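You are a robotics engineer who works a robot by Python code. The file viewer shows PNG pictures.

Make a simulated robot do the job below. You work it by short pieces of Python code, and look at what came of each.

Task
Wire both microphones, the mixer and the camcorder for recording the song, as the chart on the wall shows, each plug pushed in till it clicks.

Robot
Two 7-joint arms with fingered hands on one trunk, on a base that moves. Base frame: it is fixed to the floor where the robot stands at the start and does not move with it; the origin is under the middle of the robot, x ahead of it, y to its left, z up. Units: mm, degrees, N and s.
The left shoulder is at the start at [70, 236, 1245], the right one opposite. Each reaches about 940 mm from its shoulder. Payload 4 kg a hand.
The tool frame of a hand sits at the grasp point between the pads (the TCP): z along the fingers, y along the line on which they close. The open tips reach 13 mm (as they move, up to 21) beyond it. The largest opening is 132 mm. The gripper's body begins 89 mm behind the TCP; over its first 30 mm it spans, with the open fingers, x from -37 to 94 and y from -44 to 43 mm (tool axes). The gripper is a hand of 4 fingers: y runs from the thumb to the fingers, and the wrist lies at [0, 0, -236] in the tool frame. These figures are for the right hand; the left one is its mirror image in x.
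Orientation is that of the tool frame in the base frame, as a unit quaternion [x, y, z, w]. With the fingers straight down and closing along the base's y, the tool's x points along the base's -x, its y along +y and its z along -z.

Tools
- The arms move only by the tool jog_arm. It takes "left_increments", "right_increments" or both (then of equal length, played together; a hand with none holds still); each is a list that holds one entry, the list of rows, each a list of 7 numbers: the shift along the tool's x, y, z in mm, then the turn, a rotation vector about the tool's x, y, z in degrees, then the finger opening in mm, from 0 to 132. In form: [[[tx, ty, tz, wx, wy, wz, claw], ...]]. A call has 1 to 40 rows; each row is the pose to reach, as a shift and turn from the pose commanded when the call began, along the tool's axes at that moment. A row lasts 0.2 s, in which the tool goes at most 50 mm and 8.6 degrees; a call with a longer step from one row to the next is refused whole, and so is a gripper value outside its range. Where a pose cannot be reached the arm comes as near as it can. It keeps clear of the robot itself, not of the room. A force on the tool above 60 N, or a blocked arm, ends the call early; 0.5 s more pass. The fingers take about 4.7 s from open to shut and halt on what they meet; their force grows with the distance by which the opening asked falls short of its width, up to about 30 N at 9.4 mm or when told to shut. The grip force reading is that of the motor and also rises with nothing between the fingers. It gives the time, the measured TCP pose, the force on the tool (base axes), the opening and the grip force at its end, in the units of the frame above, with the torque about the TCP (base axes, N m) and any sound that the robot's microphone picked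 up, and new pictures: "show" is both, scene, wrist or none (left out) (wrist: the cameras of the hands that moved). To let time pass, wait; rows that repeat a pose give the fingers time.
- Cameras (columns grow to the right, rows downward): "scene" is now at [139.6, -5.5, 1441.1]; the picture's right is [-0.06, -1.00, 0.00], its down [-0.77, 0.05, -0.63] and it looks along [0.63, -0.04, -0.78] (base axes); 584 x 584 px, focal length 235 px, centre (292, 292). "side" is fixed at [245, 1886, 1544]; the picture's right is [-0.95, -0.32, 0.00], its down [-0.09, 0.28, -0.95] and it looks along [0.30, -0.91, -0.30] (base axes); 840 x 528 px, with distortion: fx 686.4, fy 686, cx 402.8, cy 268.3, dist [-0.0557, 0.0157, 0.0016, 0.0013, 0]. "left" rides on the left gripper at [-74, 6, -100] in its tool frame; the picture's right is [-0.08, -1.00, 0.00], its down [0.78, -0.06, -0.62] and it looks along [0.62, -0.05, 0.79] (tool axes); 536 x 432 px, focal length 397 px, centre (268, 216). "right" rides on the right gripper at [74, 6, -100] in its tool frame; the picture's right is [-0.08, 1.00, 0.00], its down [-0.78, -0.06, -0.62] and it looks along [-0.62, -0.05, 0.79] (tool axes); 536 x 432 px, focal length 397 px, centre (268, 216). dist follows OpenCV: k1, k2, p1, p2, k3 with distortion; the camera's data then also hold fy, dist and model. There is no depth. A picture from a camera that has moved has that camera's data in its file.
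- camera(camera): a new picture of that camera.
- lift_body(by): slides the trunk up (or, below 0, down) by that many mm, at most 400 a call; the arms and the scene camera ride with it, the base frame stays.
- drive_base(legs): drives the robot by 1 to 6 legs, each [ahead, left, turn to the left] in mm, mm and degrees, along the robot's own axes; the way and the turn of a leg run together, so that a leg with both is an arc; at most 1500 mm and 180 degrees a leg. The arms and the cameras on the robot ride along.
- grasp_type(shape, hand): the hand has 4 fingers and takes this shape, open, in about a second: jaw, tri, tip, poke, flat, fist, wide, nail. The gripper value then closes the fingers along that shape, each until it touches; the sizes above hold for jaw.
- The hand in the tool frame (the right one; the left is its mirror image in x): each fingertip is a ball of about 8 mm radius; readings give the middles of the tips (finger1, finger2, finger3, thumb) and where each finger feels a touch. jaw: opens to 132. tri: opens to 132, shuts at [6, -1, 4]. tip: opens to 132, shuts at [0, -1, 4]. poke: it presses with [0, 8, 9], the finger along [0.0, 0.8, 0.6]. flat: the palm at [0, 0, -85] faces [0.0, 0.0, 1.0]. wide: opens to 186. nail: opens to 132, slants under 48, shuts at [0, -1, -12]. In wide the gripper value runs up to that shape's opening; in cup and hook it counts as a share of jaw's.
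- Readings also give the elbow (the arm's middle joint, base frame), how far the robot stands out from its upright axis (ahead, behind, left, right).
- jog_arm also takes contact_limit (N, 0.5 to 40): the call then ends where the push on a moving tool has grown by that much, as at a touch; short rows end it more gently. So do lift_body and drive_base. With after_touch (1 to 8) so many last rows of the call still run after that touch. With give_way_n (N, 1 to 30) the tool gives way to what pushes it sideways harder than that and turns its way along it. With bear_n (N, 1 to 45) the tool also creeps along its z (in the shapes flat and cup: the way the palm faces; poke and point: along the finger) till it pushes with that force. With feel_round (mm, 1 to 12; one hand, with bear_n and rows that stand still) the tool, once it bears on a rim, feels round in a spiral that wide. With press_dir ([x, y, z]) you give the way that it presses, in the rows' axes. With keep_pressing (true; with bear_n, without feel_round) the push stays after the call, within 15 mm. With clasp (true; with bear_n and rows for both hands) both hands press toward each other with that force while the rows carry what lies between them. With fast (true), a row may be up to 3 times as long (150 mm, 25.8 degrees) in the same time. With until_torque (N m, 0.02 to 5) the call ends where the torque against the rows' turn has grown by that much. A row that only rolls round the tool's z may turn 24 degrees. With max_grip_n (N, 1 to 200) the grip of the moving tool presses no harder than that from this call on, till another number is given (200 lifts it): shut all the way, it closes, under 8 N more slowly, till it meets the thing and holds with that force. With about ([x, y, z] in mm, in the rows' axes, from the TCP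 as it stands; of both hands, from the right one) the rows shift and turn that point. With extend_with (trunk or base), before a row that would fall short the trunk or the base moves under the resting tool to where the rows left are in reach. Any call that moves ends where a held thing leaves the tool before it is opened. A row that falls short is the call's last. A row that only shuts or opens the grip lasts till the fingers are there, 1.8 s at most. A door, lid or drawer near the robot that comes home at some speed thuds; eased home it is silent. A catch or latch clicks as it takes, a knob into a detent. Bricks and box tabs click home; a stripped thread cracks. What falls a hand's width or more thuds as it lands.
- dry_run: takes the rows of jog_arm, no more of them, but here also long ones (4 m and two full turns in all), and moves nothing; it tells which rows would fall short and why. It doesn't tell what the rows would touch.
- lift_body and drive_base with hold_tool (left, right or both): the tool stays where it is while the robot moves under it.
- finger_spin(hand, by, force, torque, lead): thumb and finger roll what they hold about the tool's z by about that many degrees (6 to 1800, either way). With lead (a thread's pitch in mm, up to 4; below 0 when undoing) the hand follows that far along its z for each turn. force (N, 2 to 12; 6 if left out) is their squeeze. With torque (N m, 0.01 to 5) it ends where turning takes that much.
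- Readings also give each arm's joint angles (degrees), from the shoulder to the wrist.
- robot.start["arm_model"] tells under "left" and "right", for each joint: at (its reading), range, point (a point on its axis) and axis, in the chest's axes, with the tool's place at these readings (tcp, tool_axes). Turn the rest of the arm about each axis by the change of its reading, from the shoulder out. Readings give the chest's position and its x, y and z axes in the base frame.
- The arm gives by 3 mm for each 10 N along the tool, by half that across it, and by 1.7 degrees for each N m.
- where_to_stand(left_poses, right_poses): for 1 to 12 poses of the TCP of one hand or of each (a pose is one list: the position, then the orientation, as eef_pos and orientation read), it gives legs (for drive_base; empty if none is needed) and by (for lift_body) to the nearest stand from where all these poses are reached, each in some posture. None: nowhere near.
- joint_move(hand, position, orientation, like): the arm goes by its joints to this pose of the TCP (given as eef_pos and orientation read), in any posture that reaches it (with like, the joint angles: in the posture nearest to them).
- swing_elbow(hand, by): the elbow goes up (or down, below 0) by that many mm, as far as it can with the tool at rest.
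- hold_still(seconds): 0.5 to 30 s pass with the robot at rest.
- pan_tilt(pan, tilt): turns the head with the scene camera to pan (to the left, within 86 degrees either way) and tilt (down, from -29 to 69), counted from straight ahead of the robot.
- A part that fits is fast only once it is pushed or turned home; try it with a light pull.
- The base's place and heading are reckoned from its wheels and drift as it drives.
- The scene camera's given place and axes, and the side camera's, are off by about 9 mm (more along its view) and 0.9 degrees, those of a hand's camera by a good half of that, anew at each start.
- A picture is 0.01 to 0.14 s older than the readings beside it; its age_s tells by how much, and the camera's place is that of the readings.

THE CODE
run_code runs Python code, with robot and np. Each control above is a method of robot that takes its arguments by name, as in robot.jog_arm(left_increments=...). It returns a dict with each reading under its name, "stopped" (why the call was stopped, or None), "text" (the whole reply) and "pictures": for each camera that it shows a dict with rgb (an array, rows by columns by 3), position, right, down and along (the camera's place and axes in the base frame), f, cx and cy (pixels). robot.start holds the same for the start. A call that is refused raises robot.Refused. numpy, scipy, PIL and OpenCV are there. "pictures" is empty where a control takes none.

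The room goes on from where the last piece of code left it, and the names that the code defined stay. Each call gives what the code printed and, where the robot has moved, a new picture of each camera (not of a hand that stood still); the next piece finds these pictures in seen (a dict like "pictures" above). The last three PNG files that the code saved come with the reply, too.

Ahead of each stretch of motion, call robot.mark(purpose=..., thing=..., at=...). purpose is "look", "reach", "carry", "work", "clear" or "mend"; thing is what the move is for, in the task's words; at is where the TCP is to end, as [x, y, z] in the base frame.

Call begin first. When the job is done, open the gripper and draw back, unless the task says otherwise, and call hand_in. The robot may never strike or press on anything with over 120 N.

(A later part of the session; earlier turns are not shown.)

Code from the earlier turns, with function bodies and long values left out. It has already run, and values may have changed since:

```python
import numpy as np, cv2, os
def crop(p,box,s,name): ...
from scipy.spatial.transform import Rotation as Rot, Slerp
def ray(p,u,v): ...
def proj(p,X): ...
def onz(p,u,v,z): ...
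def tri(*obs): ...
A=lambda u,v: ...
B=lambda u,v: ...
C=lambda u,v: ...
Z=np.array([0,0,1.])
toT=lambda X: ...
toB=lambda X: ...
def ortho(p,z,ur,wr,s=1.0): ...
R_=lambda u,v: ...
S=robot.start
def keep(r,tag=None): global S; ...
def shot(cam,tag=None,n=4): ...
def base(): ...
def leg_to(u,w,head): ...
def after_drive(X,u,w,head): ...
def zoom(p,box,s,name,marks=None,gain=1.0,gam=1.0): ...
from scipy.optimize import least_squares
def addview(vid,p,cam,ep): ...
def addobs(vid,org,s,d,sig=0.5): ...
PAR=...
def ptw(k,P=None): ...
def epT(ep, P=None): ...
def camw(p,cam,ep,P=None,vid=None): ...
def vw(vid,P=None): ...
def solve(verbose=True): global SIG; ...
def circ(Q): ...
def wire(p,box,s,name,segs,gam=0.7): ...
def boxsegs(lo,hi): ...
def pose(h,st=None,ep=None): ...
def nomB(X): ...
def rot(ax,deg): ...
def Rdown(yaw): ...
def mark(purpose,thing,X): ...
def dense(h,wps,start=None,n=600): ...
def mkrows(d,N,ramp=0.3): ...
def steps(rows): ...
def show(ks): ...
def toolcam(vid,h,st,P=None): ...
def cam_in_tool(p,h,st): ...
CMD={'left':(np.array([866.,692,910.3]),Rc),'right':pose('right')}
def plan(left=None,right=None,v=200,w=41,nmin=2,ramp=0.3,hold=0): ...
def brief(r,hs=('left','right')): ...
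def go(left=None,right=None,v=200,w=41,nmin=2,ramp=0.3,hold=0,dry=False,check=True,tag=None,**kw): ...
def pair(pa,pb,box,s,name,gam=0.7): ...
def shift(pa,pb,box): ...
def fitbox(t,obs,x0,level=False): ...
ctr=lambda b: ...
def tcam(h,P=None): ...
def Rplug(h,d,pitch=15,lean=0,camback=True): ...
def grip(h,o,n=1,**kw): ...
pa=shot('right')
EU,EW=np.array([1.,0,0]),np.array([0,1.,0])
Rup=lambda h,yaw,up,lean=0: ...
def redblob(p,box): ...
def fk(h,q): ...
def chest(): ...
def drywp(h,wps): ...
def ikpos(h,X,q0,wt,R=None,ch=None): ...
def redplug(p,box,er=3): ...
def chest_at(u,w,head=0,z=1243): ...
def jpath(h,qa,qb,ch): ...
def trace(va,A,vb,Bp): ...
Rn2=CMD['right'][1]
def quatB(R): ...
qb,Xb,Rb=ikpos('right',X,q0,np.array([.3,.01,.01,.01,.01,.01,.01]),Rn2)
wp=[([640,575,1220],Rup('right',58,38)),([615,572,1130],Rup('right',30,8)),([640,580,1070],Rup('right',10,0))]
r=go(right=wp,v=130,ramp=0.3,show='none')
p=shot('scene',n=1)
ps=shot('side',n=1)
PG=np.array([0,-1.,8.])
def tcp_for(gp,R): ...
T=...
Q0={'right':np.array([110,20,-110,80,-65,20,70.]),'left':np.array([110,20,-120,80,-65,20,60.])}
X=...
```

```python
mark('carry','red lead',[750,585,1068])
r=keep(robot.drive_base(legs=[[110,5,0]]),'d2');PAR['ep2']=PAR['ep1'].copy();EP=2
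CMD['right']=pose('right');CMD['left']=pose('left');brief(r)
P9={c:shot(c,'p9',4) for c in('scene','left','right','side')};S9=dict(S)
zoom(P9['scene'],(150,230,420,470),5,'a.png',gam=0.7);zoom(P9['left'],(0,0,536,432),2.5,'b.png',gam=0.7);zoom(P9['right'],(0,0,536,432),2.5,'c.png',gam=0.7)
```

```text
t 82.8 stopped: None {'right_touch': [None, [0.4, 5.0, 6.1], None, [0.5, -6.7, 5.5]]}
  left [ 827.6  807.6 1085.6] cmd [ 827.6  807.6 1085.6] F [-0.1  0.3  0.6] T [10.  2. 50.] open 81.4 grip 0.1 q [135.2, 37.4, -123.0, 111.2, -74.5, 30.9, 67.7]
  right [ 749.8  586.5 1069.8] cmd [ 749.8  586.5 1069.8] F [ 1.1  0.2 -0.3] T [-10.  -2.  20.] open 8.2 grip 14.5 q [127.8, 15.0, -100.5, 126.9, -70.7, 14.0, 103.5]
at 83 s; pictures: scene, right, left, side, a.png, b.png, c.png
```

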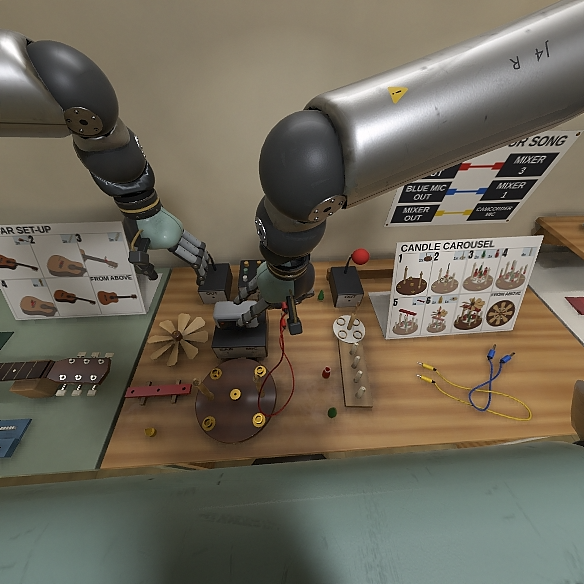

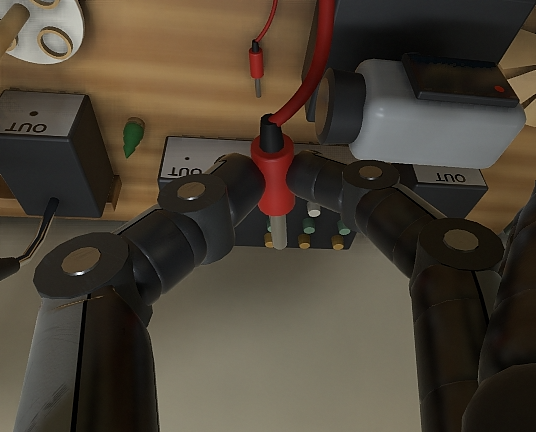

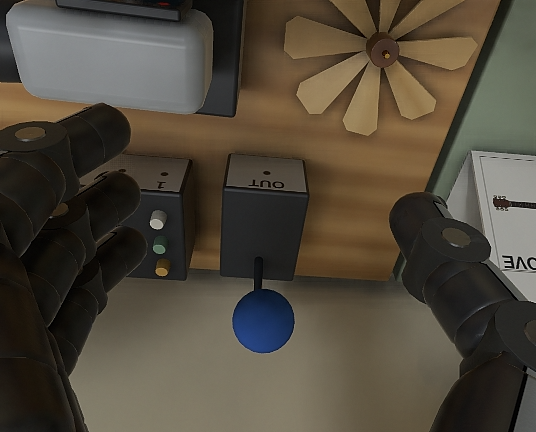

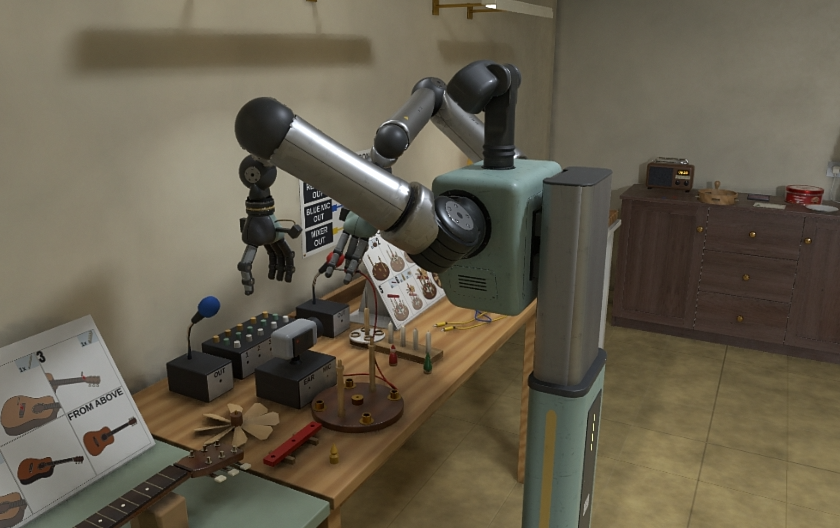

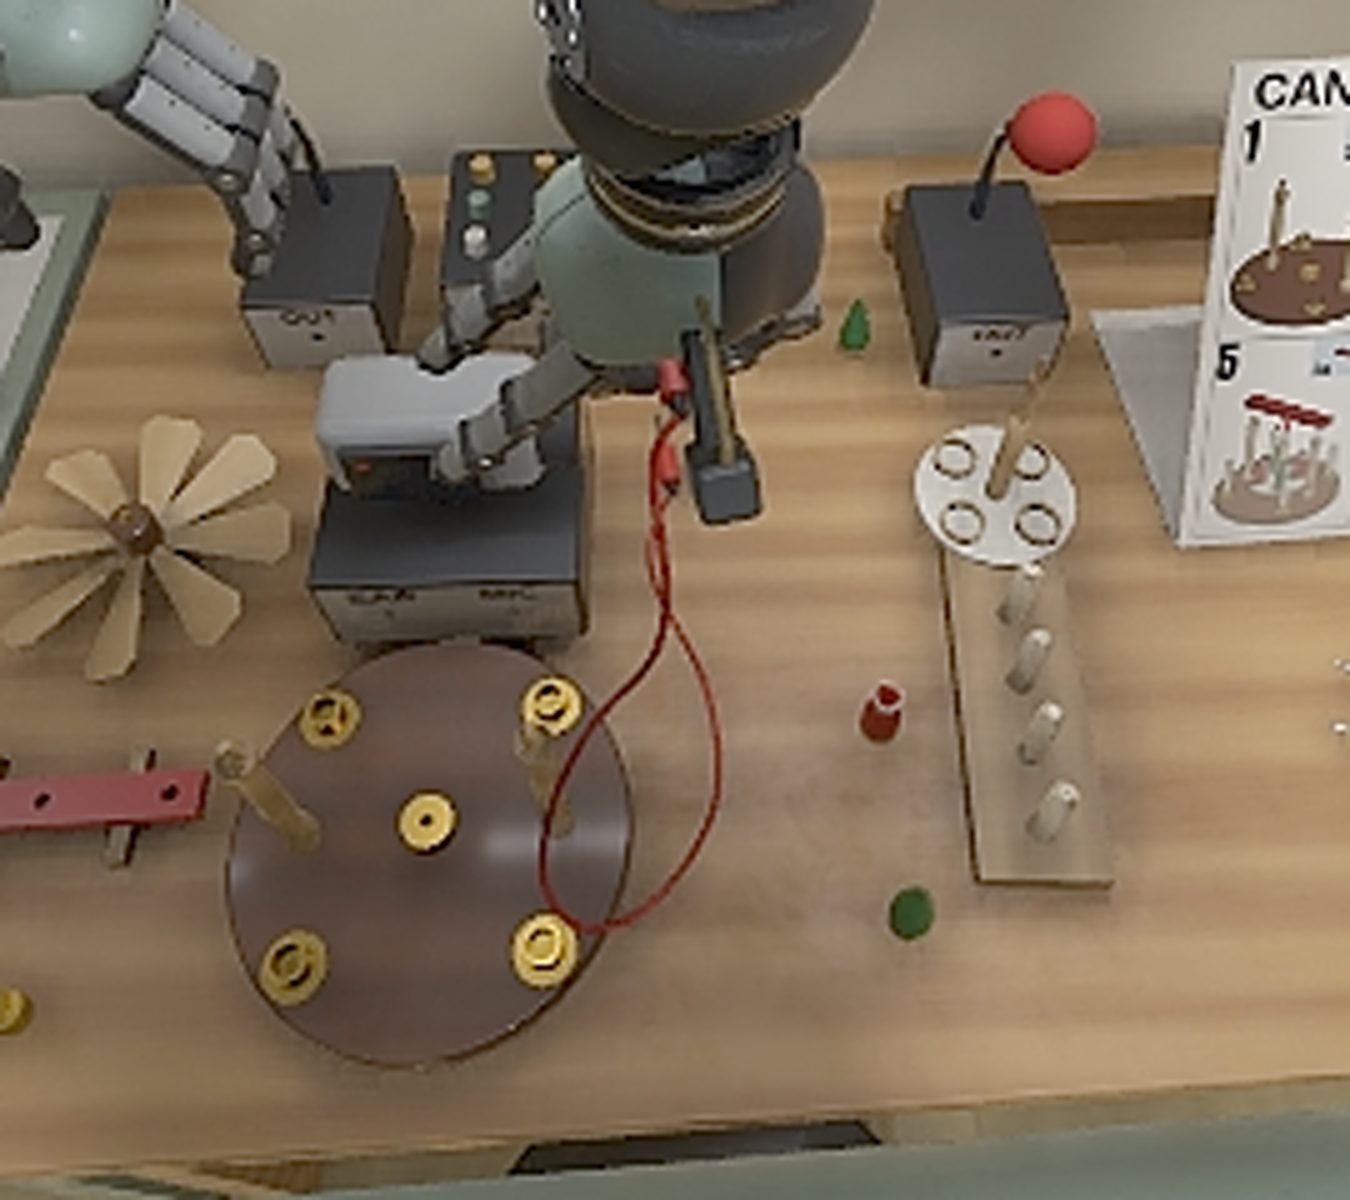

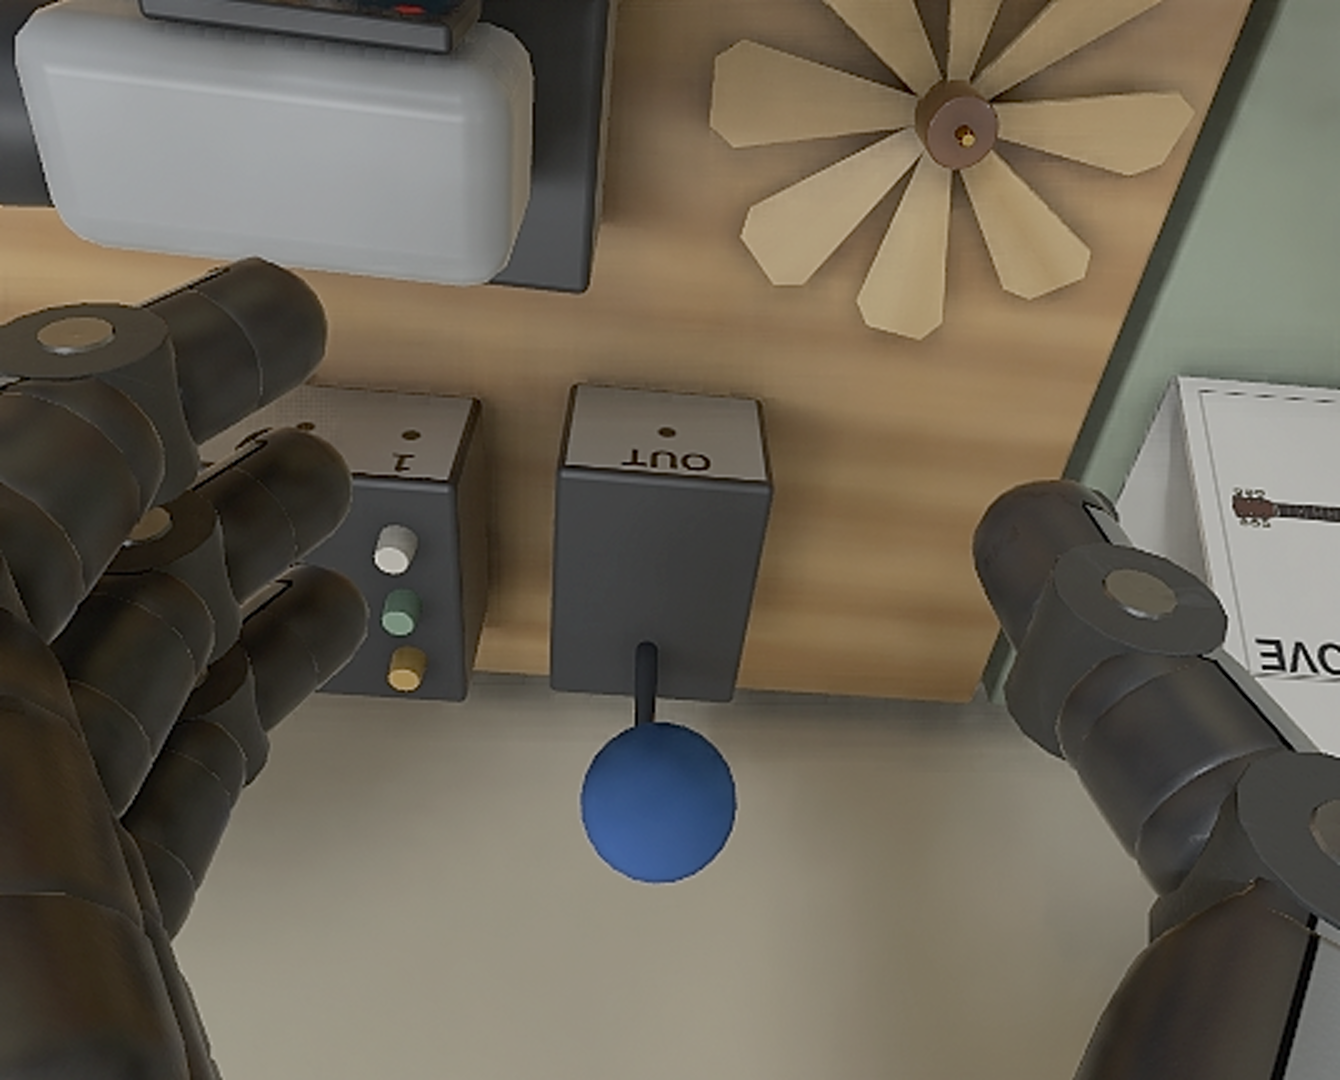

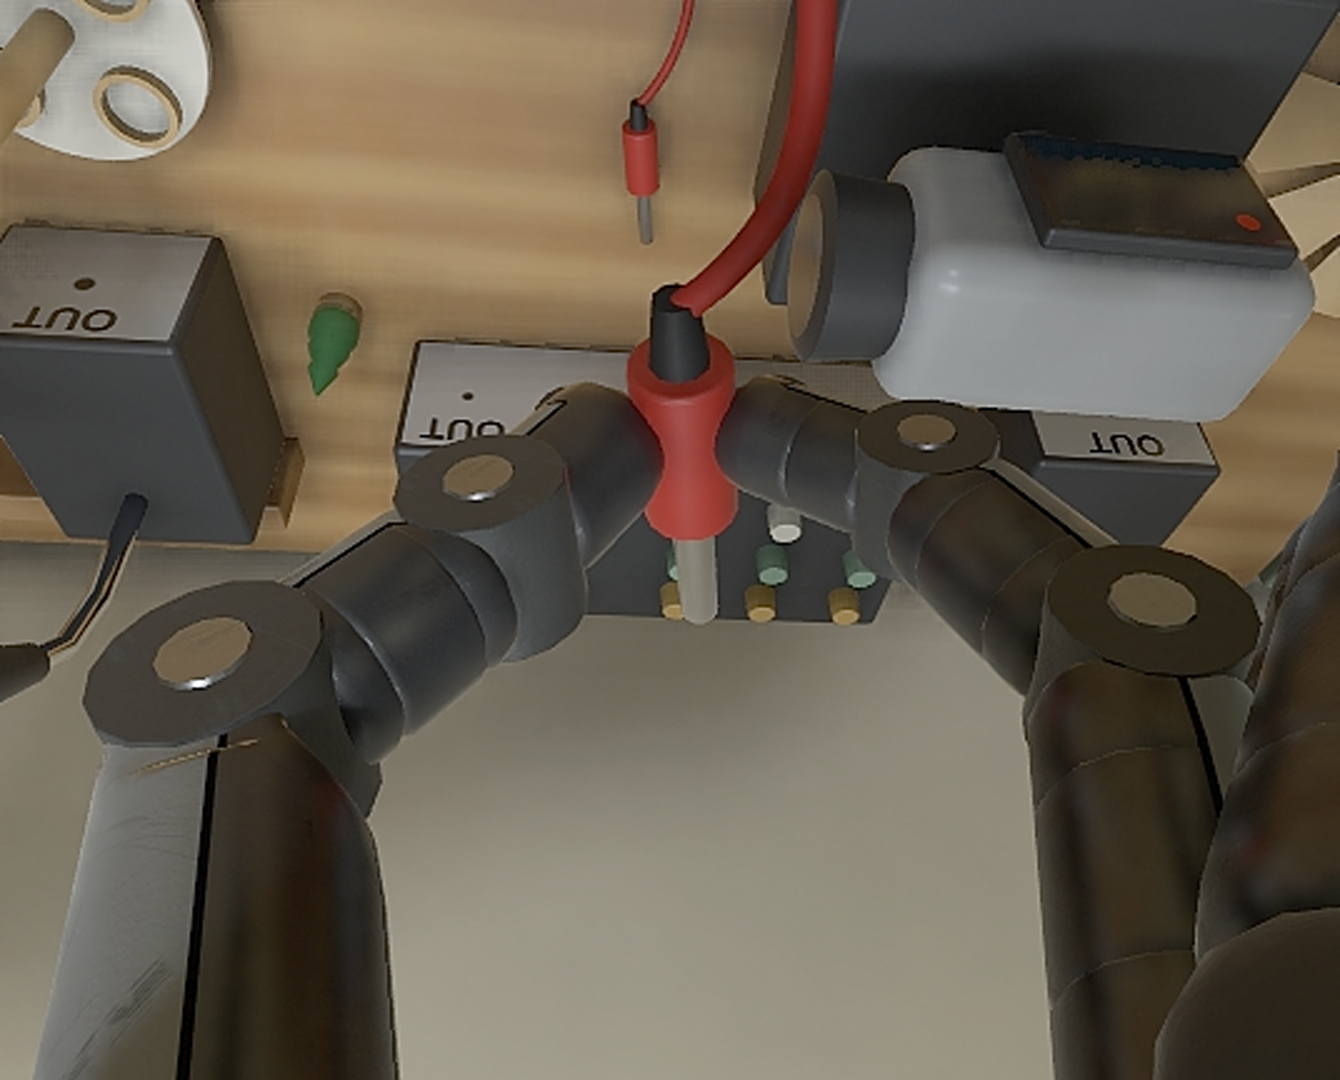

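```python
for c in('scene','left','right'): addview(c+'9',P9[c],c,2)
addobs('scene9',(150,230),5,{'bm.s':(318,337),'rm.s':(996,352),'redball':(1054,133),'hub':(426,820),'hole2':(41,800),'hole3':(170,793),'signBL':(1177,548),'signTL':(1234,62),'rm.BLt':(904,184),'rm.BRt':(1027,181),'rm.FLt':(934,319),'rm.FRt':(1069,314),'bm.BRt':(396,166),'bm.FLt':(239,307),'bm.FLb':(267,368),'cc2.FLt':(306,586),'cc2.FRt':(582,579),'cc2.FRb':(587,634),'mx.BLt':(454,151)},0.6)
addobs('left9',(0,0),2.5,{'mx.s1':(411,435),'mx.s2':(305,426.5),'bm.s':(667,432.5),'blueball':(658.5,802.5),'bm.FRb':(572,383),'bm.FLb':(763,397),'bm.FRt':(555,470),'bm.FLt':(775,487),'bm.BRt':(550,690),'bm.BLt':(734,703),'mx.FLb':(482,398),'mx.FLt':(457,487),'mx.BLt':(466,703),'ko1':(404,680),'cc2.BLt':(588,295)})
addobs('right9',(0,0),2.5,{'rm.s':(85,284),'mx.sOUT':(468,396.5),'tree2':(317,396),'rm.FLb':(220,235),'rm.FLt':(176,347),'rm.BLt':(248,547),'rm.BRt':(72,539),'mx.FRb':(416,339),'ko1':(847,617),'ko2':(762,615),'kw2':(786,532),'bm.FLt':(1222,467)})
addobs('right8',(0,0),2.8,{'rB.boot':(738,226),'rB.rear':(749,302),'rB.tip':(770,572),'rA.boot':(1075,202),'yb.boot':(213,136),'yb.tip2':(233,449)})
addobs('right7',(0,0),2.8,{'rB.boot':(762,223),'rB.rear':(766,300),'rB.tip':(780,608),'rA.boot':(1058,207),'yb.boot':(309,120),'yb.tip2':(279,450)})
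solve();show(['zt','hs','H','bm','mx','cc2','rm','m:left','m:right','ep1','ep2','p:rB.boot','p:rB.rear','p:rB.tip'])
for vid,l in(('right7',[(762,223),(766,300),(780,608),(717,303),(816,300)]),('right8',[(738,226),(749,302),(770,572),(695,305),(803,300)])):
    Q=np.array([onz(vw(vid),a/2.8,b/2.8,PAR['zt'][0]+7) for a,b in l]);print(np.linalg.norm(np.diff(Q,axis=0),axis=1))
zoom(P9['right'],(220,100,330,260),8,'a.png',gam=0.7)
zoom(pa,(220,100,330,260),8,'b.png',gam=0.7)
```

```text
scene0 rms 0.56 [('cc.sMIC', array([ 2.7, -0.8]))]
scene1 rms 0.26 []
right0 rms 0.09 []
right1 rms 0.24 []
left1 rms 0.18 []
side rms 0.33 [('signBL', array([1.9, 0.1]))]
left2 rms 0.79 [('mx.FLb', array([ 0.1, -3.7])), ('mx.FRt', array([-0.8, -1.7])), ('cc.BRt', array([-1.5, -0.5]))]
left6 rms 0.34 []
side6 rms 0.33 []
right7 rms 0.40 []
right8 rms 0.16 []
scene9 rms 0.36 []
left9 rms 0.38 []
right9 rms 0.77 [('rm.BLt', array([ 2.9, -0.9]))]
zt [782.36] [0.7]
hs [37.58] [0.3]
H [72.21] [0.3]
bm [976.03, 820.78, -0.04] [1.9 1.6 0.2]
mx [988.02, 610.88, 0.18] [1.6 1.6 0.2]
cc2 [770.04, 714.44, -1.1] [1.7 1.5 0.2]
rm [935.49, 364.84, 0.37] [1.4 1.5 0.2]
m:left [0.67, -2.87, -5.64, 0.33, 0.2, -0.55] [0.5 0.4 0.7 0.1 0.1 0.1]
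m:right [-1.57, 7.71, -2.79, 0.15, -0.39, 0.19] [0.5 0.4 0.8 0.1 0.1 0.1]
ep1 [-0.68, -1.13, -0.73] [1.4 1.4 0.1]
ep2 [-0.7, -1.51, -0.9] [1.6 1.5 0.1]
p:rB.boot [609.56, 196.71, 790.55] [1.4 1.6 1.7]
p:rB.rear [610.61, 206.89, 791.18] [1.4 1.6 1.7]
p:rB.tip [618.08, 260.05, 790.31] [1.4 2.2 1.9]
[10.6 53.7 54.  13.5]
[10.9 53.5 53.9 13.4]
at 83 s; pictures: a.png, b.png
```

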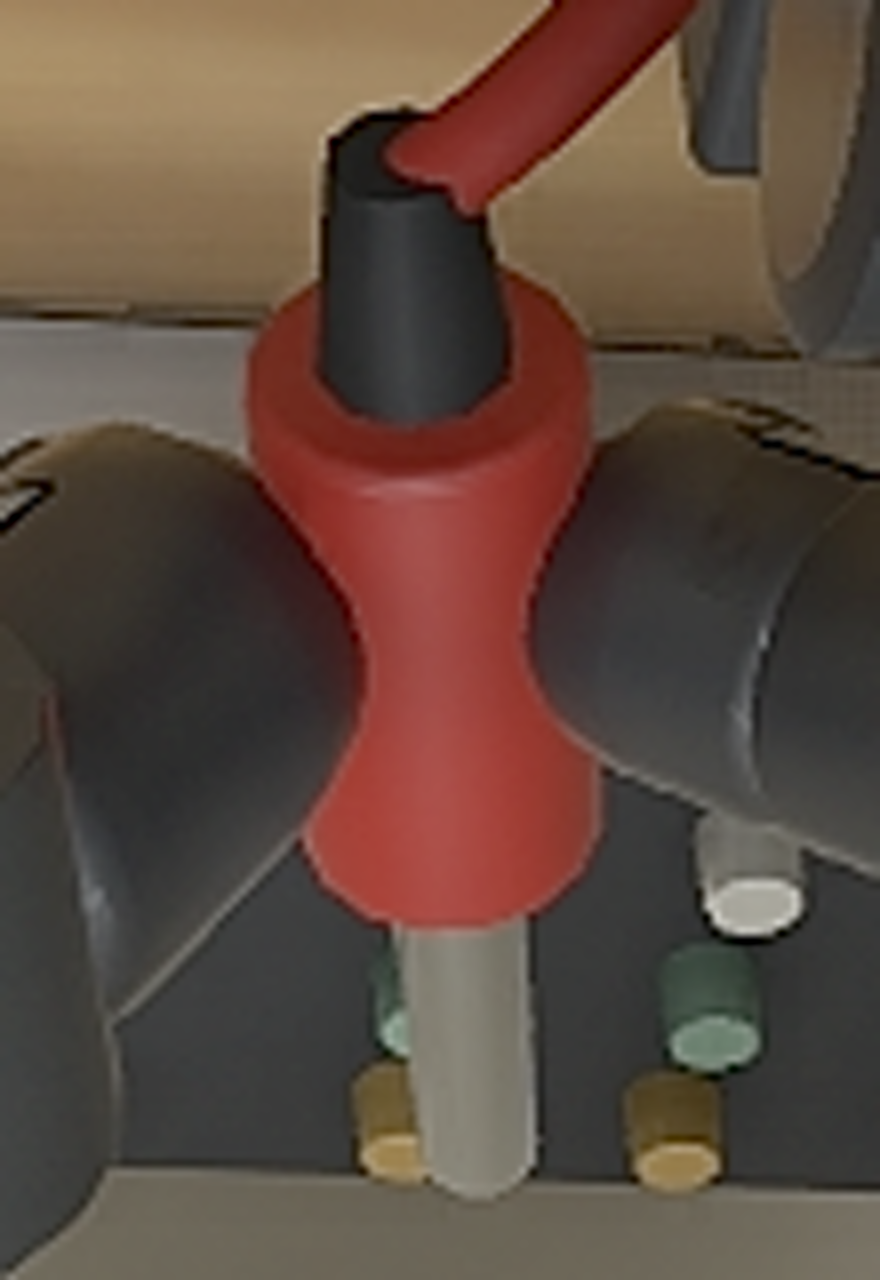

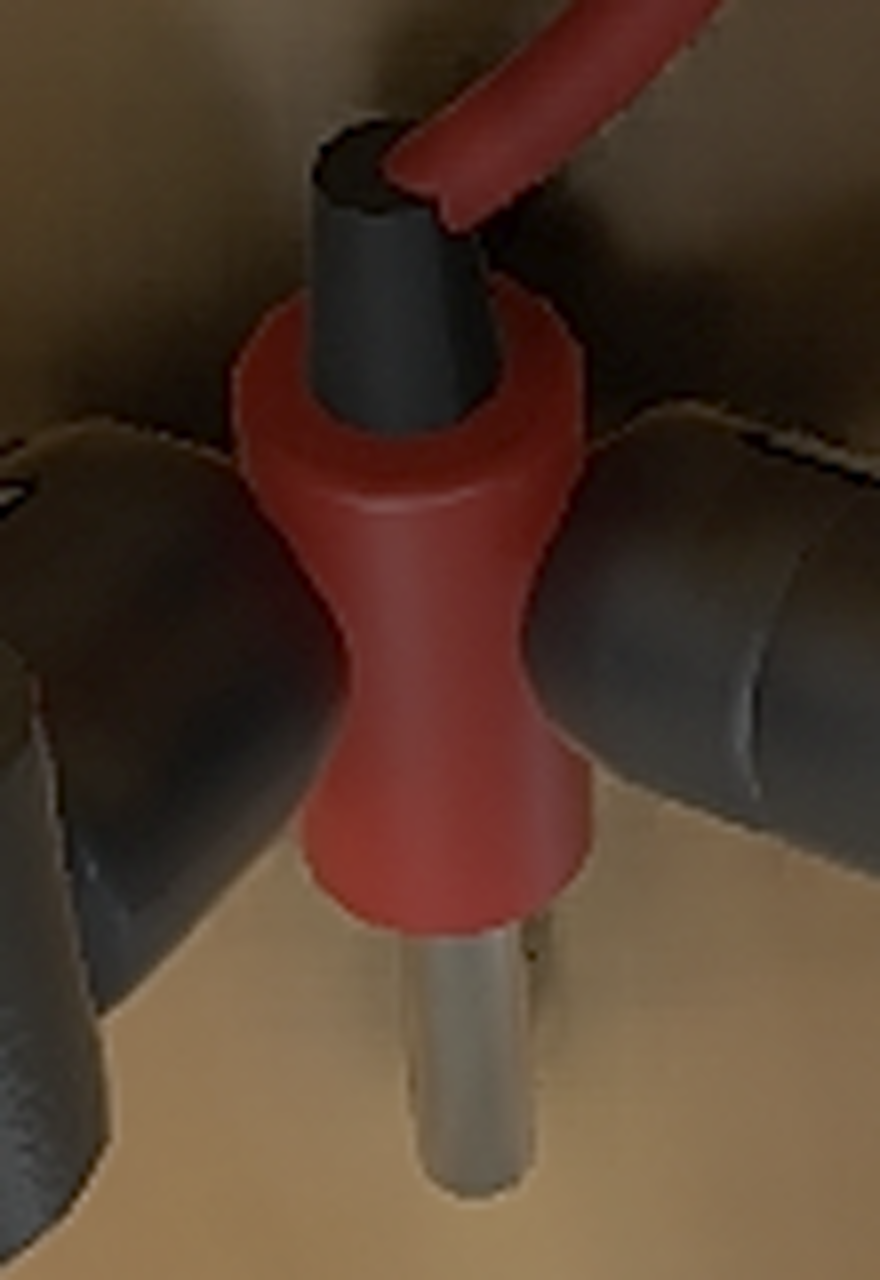

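```python
zt=782.0;ZS=zt+37.6
BIG=dict(boot=-10.7,tipc=53.6,tip=56.0,front=26.3,dia=13.5); SMALL=dict(boot=-10.5,tipc=39.0,tip=40.5,front=26.5,dia=11.3)
def fitplug(h,pts,width,dim=BIG,pitch=15,camback=True,zprior=(7,1.5),extra=None):
    cam=tcam(h);sg=-1 if (h=='right')==camback else 1
    def un(x):
        a,b=np.radians(x[3:]);d=np.array([sg*np.cos(a)*np.cos(b),np.sin(b),np.sin(a)*np.cos(b)]);return x[:3],d
    def res(x):
        o,d=un(x);r=[(proj(cam,o+d*s)-q)/0.4 for s,q in zip((dim['boot'],0,dim['tipc']),pts) if q is not None]
        if width: r.append([(397.1*dim['dia']/((o-cam['position'])@cam['along'])-width)/0.6])
        c=o+d*(-o[0]/d[0]);r.append([(c[2]-zprior[0])/zprior[1],(x[3]-pitch)/5])
        if extra: r.append(extra(o,d))
        return np.concatenate(r)
    s=least_squares(res,[-sg*10,-1,5,pitch,0]);o,d=un(s.x)
    print('rear',o,'pitch,yaw',s.x[3:],'grip from front %.1f'%(dim['front']+o[0]/d[0]),'z at pinch %.1f'%((o+d*(-o[0]/d[0]))[2]),'res',s.fun)
    return dict(rear=o,d=d,tip=o+d*dim['tip'],front=o+d*dim['front'],dim=dim)
px=lambda l,org=(220,100),s=8:[None if q is None else np.array(org)+np.array(q)/s for q in l]
fitplug('right',px([(382,167),(410,387),(475,1148)]),350/8)
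PL={'right':fitplug('right',px([(393,155),(419,376),(480,1147)]),346/8)}
def Rfor(h,d,lean,camback=True):
    """tool orientation that points the held plug along d"""
    R=Rplug(h,d,0,lean,camback);a=R@PL[h]['d'];d=np.array(d,float)/np.linalg.norm(d);ax=np.cross(a,d)
    return rot(ax,np.degrees(np.arctan2(np.linalg.norm(ax),a@d)))@R
tcp_tip=lambda h,X,R:np.array(X,float)-R@PL[h]['tip']
# ---- clearance model
def chain(pts,rs,n=4): return [(np.array(a)+(np.array(b)-np.array(a))*t,ra+(rb-ra)*t) for a,b,ra,rb in zip(pts,pts[1:],rs,rs[1:]) for t in np.linspace(0,1,n)]
def handballs(h,op=9,held=True):
    o=op/2;B={}
    B['finger']=chain([(0,o+7,5),(0,o+27,-11),(0,o*.7+43,-37),(0,22,-92)],[8,10,11,11])
    B['thumb']=chain([(0,-o-10,4),(0,-o-25,-18),(0,-o*.7-38,-48),(0,-22,-92)],[9,11.5,13,13])
    for sx in(-1,1):
        B['side%+d'%sx]=chain([(sx*22.5,88,-1),(sx*22.5,75,-22),(sx*22.5,59,-48),(sx*22.5,22,-92)],[8,10,11,11])+chain([(sx*22.5,101,-10),(sx*22.5,84,-28),(sx*22.5,63,-51)],[8,10,11])
    B['palm']=[(np.array([x,y,z]),r) for x,y,z,r in[(0,12,-118,33),(0,-12,-118,33),(12,15,-112,27),(-12,15,-112,27),(10,-15,-115,27),(-10,-15,-115,27),(0,0,-145,36),(-38,-10,-112,12),(-38,-10,-130,12)]]
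    B['cam']=[(np.array([81,6,-109]),18),(np.array([60,6,-116]),9),(np.array([45,6,-120]),9)]
    B['wrist']=[(np.array([0,0,z]),r) for z,r in[(-160,34),(-180,33),(-200,33),(-236,44)]]
    m=np.array([1 if h=='right' else -1,1,1]);return [(k,c*m,r) for k,l in B.items() for c,r in l]
def sd_box(X,c,half,yaw=0,rr=0):
    q=np.abs((X-c)@rot(Z,yaw))-(np.array(half)-rr);return np.linalg.norm(np.maximum(q,0),axis=1)+np.minimum(q.max(1),0)-rr
def sd_cap(X,a,b,r):
    a=np.array(a,float);b=np.array(b,float);t=np.clip((X-a)@(b-a)/max((b-a)@(b-a),1e-9),0,1);return np.linalg.norm(X-a-t[:,None]*(b-a),axis=1)-r
def sd_cyl(X,c,r,z1):
    q=np.c_[np.linalg.norm(X[:,:2]-c[:2],axis=1)-r,X[:,2]-z1];return np.linalg.norm(np.maximum(q,0),axis=1)+np.minimum(q.max(1),0)
CUR=dict(bm='bm',mx='mx',cc='cc2',rm='rm')
def env(X):
    E={'table':X[:,2]-zt}
    for t,b in CUR.items(): E[t]=sd_box(X,ctr(b)+[0,0,36],[64.2,PAR['W:'+t][0]/2,36.1],PAR[b][2],2)
    c=ctr(CUR['cc']);E['cambody']=sd_box(X,c+[-3,0,133],[31,55,31],PAR[CUR['cc']][2],8);E['lens']=sd_box(X,c+[0,-62,133],[24,13,24],0,10)
    m=ctr(CUR['mx']);E['knobs']=np.min([sd_cyl(X,m+[du,dw,0],8,zt+87) for du in(-35,0,35) for dw in(100,55,10,-45,-95)],0)
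    for t in('bm','rm'):
        b=np.array([PAR[CUR[t]][0]+14.5,PAR[CUR[t]][1],zt+222]);E[t+'ball']=np.minimum(np.minimum(sd_cap(X,b,b,25.5),sd_cap(X,b,b+[62,0,-45],11)),sd_cap(X,b+[70,0,-45],b+[82,0,-150],7))
    for k,r in(('needle',4),('tree2',11),('tree1',11),('redfig',11),('post1',9),('post2',9),('candle1',7),('candle2',7),('candle3',7),('candle4',7)):
        p=ptw(k);E[k]=sd_cap(X,[p[0],p[1],zt],p-[0,0,r],r)
    n=ptw('needle');E['spindle']=sd_cyl(X,n,6,zt+100);E['disc']=sd_cyl(X,n,50,zt+30)
    hb=ptw('hub');E['carousel']=sd_cyl(X,hb,103,zt+17);E['cups']=np.min([sd_cyl(X,hb+[a,b,0],10,zt+32) for a in(-61,61) for b in(-61,61)],0)
    E['fan']=sd_cyl(X,np.array([843,915]),92,zt+30)
    E['sign']=np.min([sd_cap(X,[805+152*t,272,zt+262*t],[815+152*t,-146,zt+262*t],4) for t in np.linspace(0,1,16)],0)
    return E
def clear(h,poses,op=9,top=5,skip=()):
    B=handballs(h,op);C=np.array([b[1] for b in B]);rr=np.array([b[2] for b in B]);X=np.concatenate([p+C@R.T for p,R in poses]);out=[]
    for k,d in env(X).items():
        if k in skip: continue
        d=d-np.tile(rr,len(poses));i=d.argmin();out.append((round(float(d[i]),1),k,B[i%len(B)][0],int(i//len(B))))
    return sorted(out)[:top]
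def clearwp(h,wps,n=40,start=None,**kw):
    _,_,Pp,Rr,_=dense(h,wps,start or CMD[h],n);return clear(h,list(zip(Pp,Rr.as_matrix())),**kw)
s3=ptw('mx.s3');print(s3)
for lean in(-24,-28,-32,-38):
    R=Rfor('right',EU,lean);print(lean,clear('right',[(tcp_tip('right',s3+[a,0,0],R),R) for a in(-12,0,15,30)],top=4))
R3=Rfor('right',EU,-30)
wp=[([830,565,975],Rfor('right',EU,-24)),([905,585,880],R3),(tcp_tip('right',s3+[-10,0,0],R3),R3)]
print(clearwp('right',wp),wp[-1][0])
```

```text
rear [11.4 -1.   3.2] pitch,yaw [14.7 -0.4] grip from front 14.5 z at pinch 6.2 res [ 1.1  0.1 -1.4 -0.1  0.3 -0.  -0.3 -0.5 -0.1]
rear [11.3 -0.6  4.2] pitch,yaw [14.  -0.5] grip from front 14.7 z at pinch 7.0 res [ 1.  -0.  -1.2  0.   0.3 -0.   0.  -0.  -0.2]
[988.  620.3 819.9]
-24 [(2.1, 'cc', 'side+1', 0), (5.6, 'mx', 'side-1', 3), (12.7, 'knobs', 'side-1', 3), (23.6, 'cambody', 'side+1', 0)]
-28 [(5.4, 'cc', 'side+1', 0), (6.0, 'mx', 'thumb', 3), (15.1, 'knobs', 'side-1', 3), (24.9, 'cambody', 'side+1', 0)]
-32 [(6.0, 'mx', 'thumb', 3), (9.6, 'cc', 'side+1', 0), (17.1, 'knobs', 'side-1', 3), (24.1, 'table', 'thumb', 0)]
-38 [(6.0, 'mx', 'thumb', 3), (16.1, 'cc', 'side+1', 0), (18.4, 'knobs', 'side-1', 3), (22.8, 'table', 'thumb', 0)]
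[(-0.3, 'cambody', 'side+1', 26), (3.9, 'lens', 'side+1', 27), (8.8, 'cc', 'side+1', 39), (24.6, 'table', 'thumb', 39), (33.8, 'mx', 'side-1', 39)] [931.9 617.6 826.2]
at 83 s; pictures: none, as the robot has not moved
```

```python
R3=Rfor('right',EU,-34)
wp=[([830,558,985],Rfor('right',EU,-24)),([912,570,890],R3),(tcp_tip('right',s3+[-6,0,0],R3),R3)]
c=clearwp('right',wp);print(c);assert c[0][0]>5
mark('carry','red lead plug to mixer 3',wp[-1][0])
r=go(right=wp,v=150,show='none')
def look(h,sock,name='a.png',box=(190,90,370,310),s=6,gam=0.7):
    p=shot(h);v=camw(p,h,EP);X,R=pose(h);tip=X+R@PL[h]['tip']
    print('tip-socket',tip-sock,'dir',(R@PL[h]['d']*57.3),'pred px sock',(proj(v,sock)-box[:2])*s,'tip',(proj(tcam(h),PL[h]['tip'])-box[:2])*s)
    zoom(p,box,s,name,gam=gam);return p
pr=look('right',s3)
```

```text
[(15.3, 'cc', 'side+1', 39), (18.8, 'lens', 'side+1', 26), (19.5, 'cambody', 'side+1', 26), (23.7, 'table', 'thumb', 39), (33.4, 'mx', 'side-1', 39)]
t 86.3 stopped: None {'right_touch': [None, [-0.1, 5.2, 5.9], None, [1.0, -6.9, 5.0]]}
  right [933.9 615.8 826.2] cmd [935.9 617.1 826. ] F [ 0.2 -0.3 -0.6] T [12. -8. 10.] open 8.2 grip 14.9 q [86.0, 26.7, -114.5, 91.1, -27.2, -2.4, 65.8]
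tip-socket [-8.1 -1.2  0.2] dir [57.3  0.2 -0. ] pred px sock [582.6 966.9] tip [542.3 939.3]
at 86 s; pictures: scene, right, side, a.png
```

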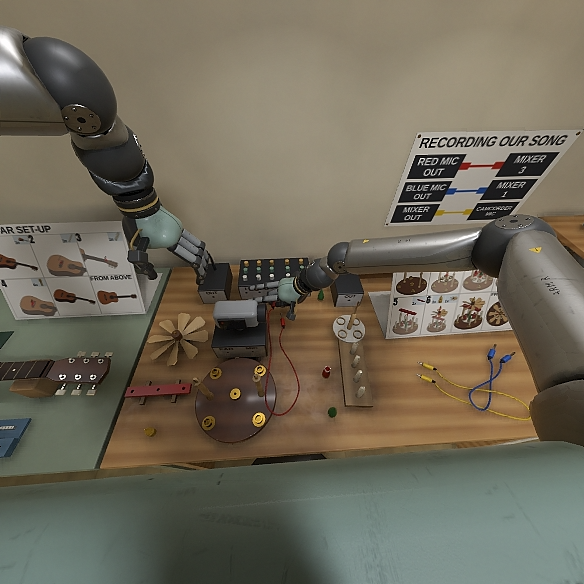

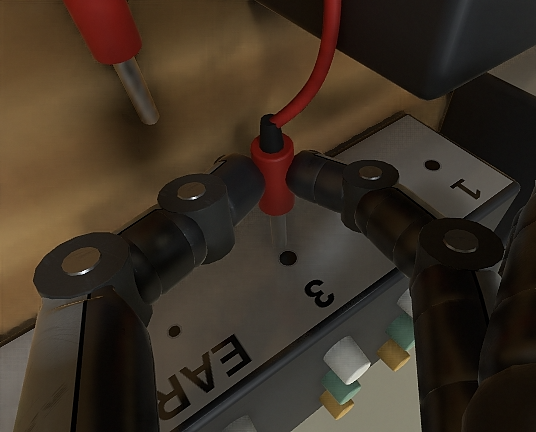

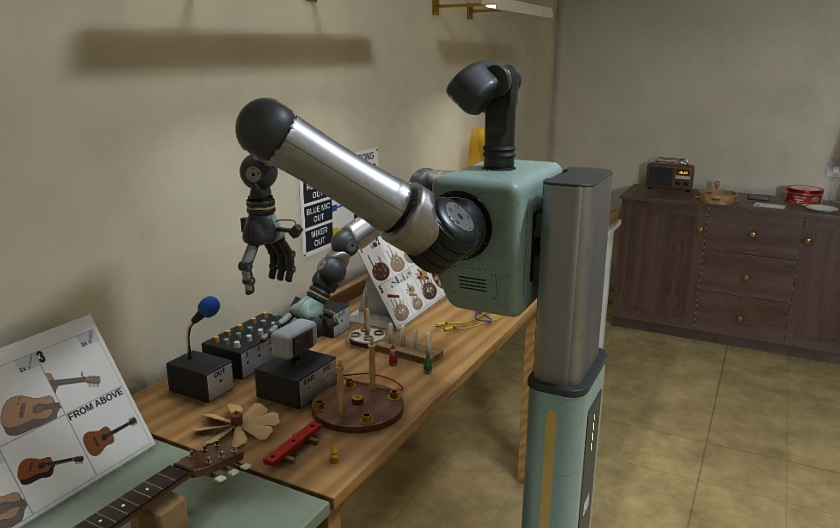

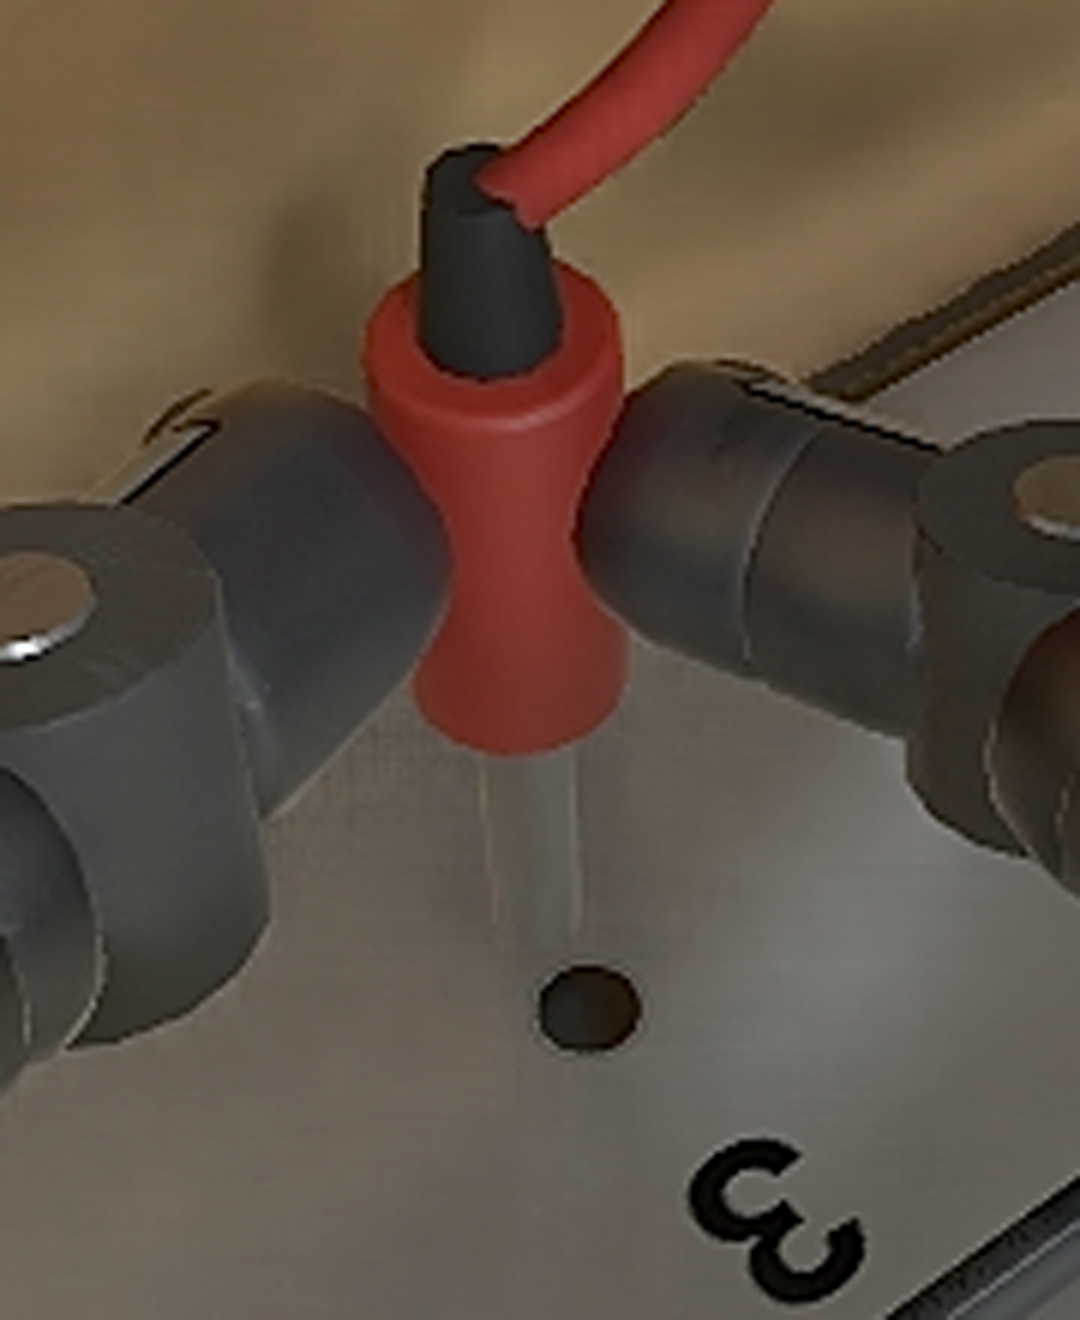

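```python
def blob(p,q,rad=10):
    g=cv2.cvtColor(p['rgb'],cv2.COLOR_RGB2GRAY).astype(float);x,y=int(q[0]),int(q[1]);a=g[y-rad:y+rad+1,x-rad:x+rad+1]
    bg=np.median(np.r_[a[0],a[-1],a[:,0],a[:,-1]]);lo=np.percentile(a,4);m=np.clip((bg-a)/(bg-lo)*2-0.5,0,1)
    n,lab=cv2.connectedComponents((m>0.3).astype(np.uint8));m=m*cv2.dilate((lab==lab[rad,rad]).astype(np.uint8),np.ones((3,3),np.uint8))
    yy,xx=np.mgrid[-rad:rad+1,-rad:rad+1];return np.array([x+.5+(m*xx).sum()/m.sum(),y+.5+(m*yy).sum()/m.sum()])
def locate(p,h,obs,rs=0.25):
    """offset of the true camera from the believed one, by known points"""
    v=camw(p,h,EP);ks=list(obs);Xs=np.array([ptw(k) for k in ks]);q=np.array([obs[k][:2] for k in ks]);sg=np.array([obs[k][2] if len(obs[k])>2 else .5 for k in ks])
    def cam(x):
        R=Rot.from_rotvec(x[3:],degrees=True).as_matrix();return {**v,'position':Xs[0]+R@(v['position']+x[:3]-Xs[0]),**{k:R@v[k] for k in('right','down','along')}}
    s=least_squares(lambda x:np.r_[((np.atleast_2d(proj(cam(x),Xs))-q)/sg[:,None]).ravel(),x[3:]/rs,x[:3]/5],np.zeros(6))
    print('camera offset',s.x,'+-',np.sqrt(np.diag(np.linalg.inv(s.jac.T@s.jac)))[:3],'res',(np.atleast_2d(proj(cam(s.x),Xs))-q).round(1).tolist());return cam(s.x)
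def intool(v,h,X):
    c=tcam(h);l=np.array([(X-v['position'])@v[k] for k in('right','down','along')]);return c['position']+l[0]*c['right']+l[1]*c['down']+l[2]*c['along']
ob={'mx.s3':blob(pr,(288,258),13),'mx.s1':blob(pr,(432,165),12),'mx.sEAR':blob(pr,(174,331),9)};print(ob)
v=locate(pr,'right',ob);e=pose('right')[1]@(intool(v,'right',s3)-PL['right']['tip']);print('socket - tip',e)
zoom(pr,(0,0,536,432),2.8,'a.png',marks=proj(v,[ptw(k) for k in('mx.FLb','mx.FLt','kw3','ko3','kw4','mx.FRb','cc2.BRt')]),gam=0.6)
print(cam_in_tool(pr,'right',S)[0])
```

```text
{'mx.s3': array([288.2, 258.3]), 'mx.s1': array([432.4, 165.3]), 'mx.sEAR': array([174.4, 331.4])}
camera offset [-0.3  2.1 -3.   0.1  0.   0.3] +- [0.5 0.2 0.3] res [[-0.8, 0.4], [0.4, -0.3], [0.5, -0.2]]
socket - tip [6.  0.8 3.5]
[ 72.2   4.1 -99.5]
at 86 s; pictures: a.png
```

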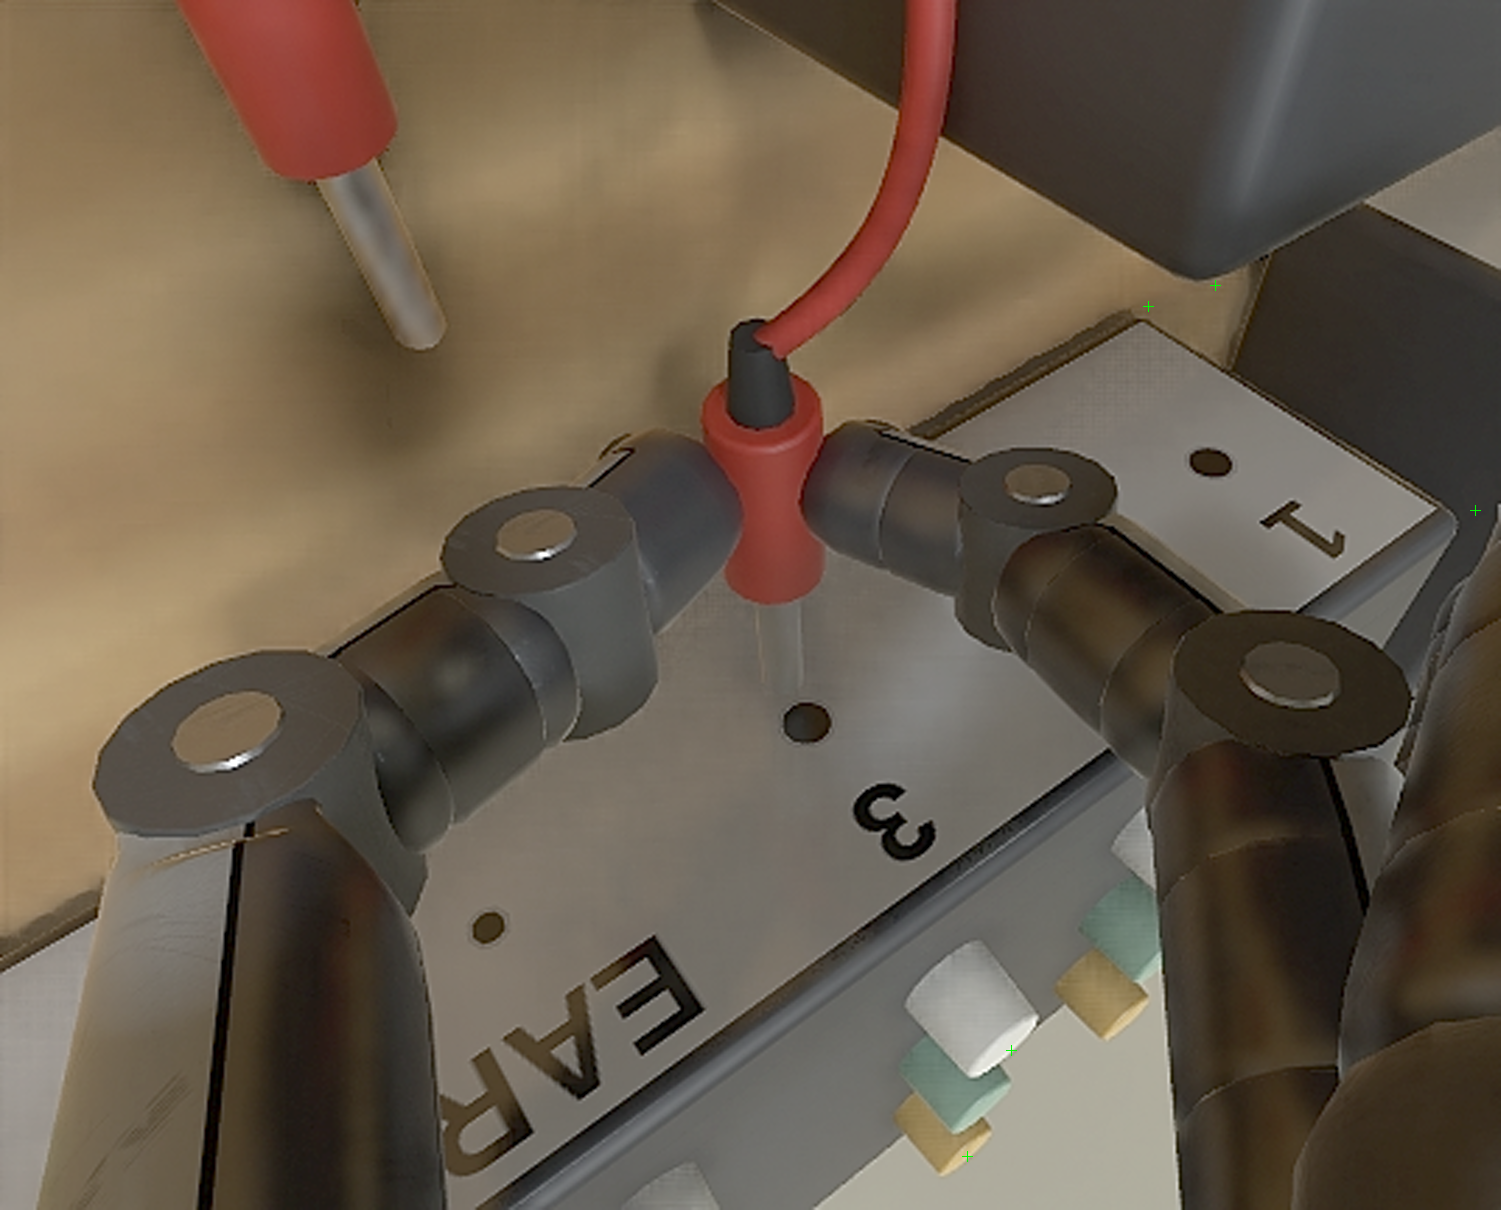

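```python
c=CMD['right'][0].copy();c3=c+e   # TCP with the tip in the panel's plane
mark('work','red lead plug into mixer 3',c3+[30,0,0])
r=go(right=[(c3+[-3,0,0],R3),(c3+[-1,0,0],R3),(c3+[31,0,0],R3)],v=15,ramp=0.05,contact_limit=5,show='none')
print('depth',pose('right')[0]-c3)
pr=look('right',s3)
```

```text
t 88.6 stopped: stopped in row 9 (right hand): the force on the tool changed by as much as was asked; the commanded pose now lies on the row's line, as far along as the tool got {'right_touch': [None, [-0.1, 4.7, 5.6], None, [0.7, -9.2, 6.1]], 'stopped in row 9 (right hand)': "the force on the tool changed by as much as was asked; the commanded pose now lies on the row's line, as far along as the tool got"}
  right [952.5 616.7 829. ] cmd [952.5 616.7 829. ] F [ 3.5 -0.4 -0.2] T [  5. -30. -20.] open 8.2 grip 12.9 q [86.0, 25.5, -113.6, 87.6, -28.1, -0.3, 65.3]
depth [10.6 -1.3 -0.5]
tip-socket [10.5 -0.4  3.1] dir [57.3  0.1  0.1] pred px sock [492.8 797.4] tip [542.3 939.3]
at 89 s; pictures: scene, right, side, a.png
```

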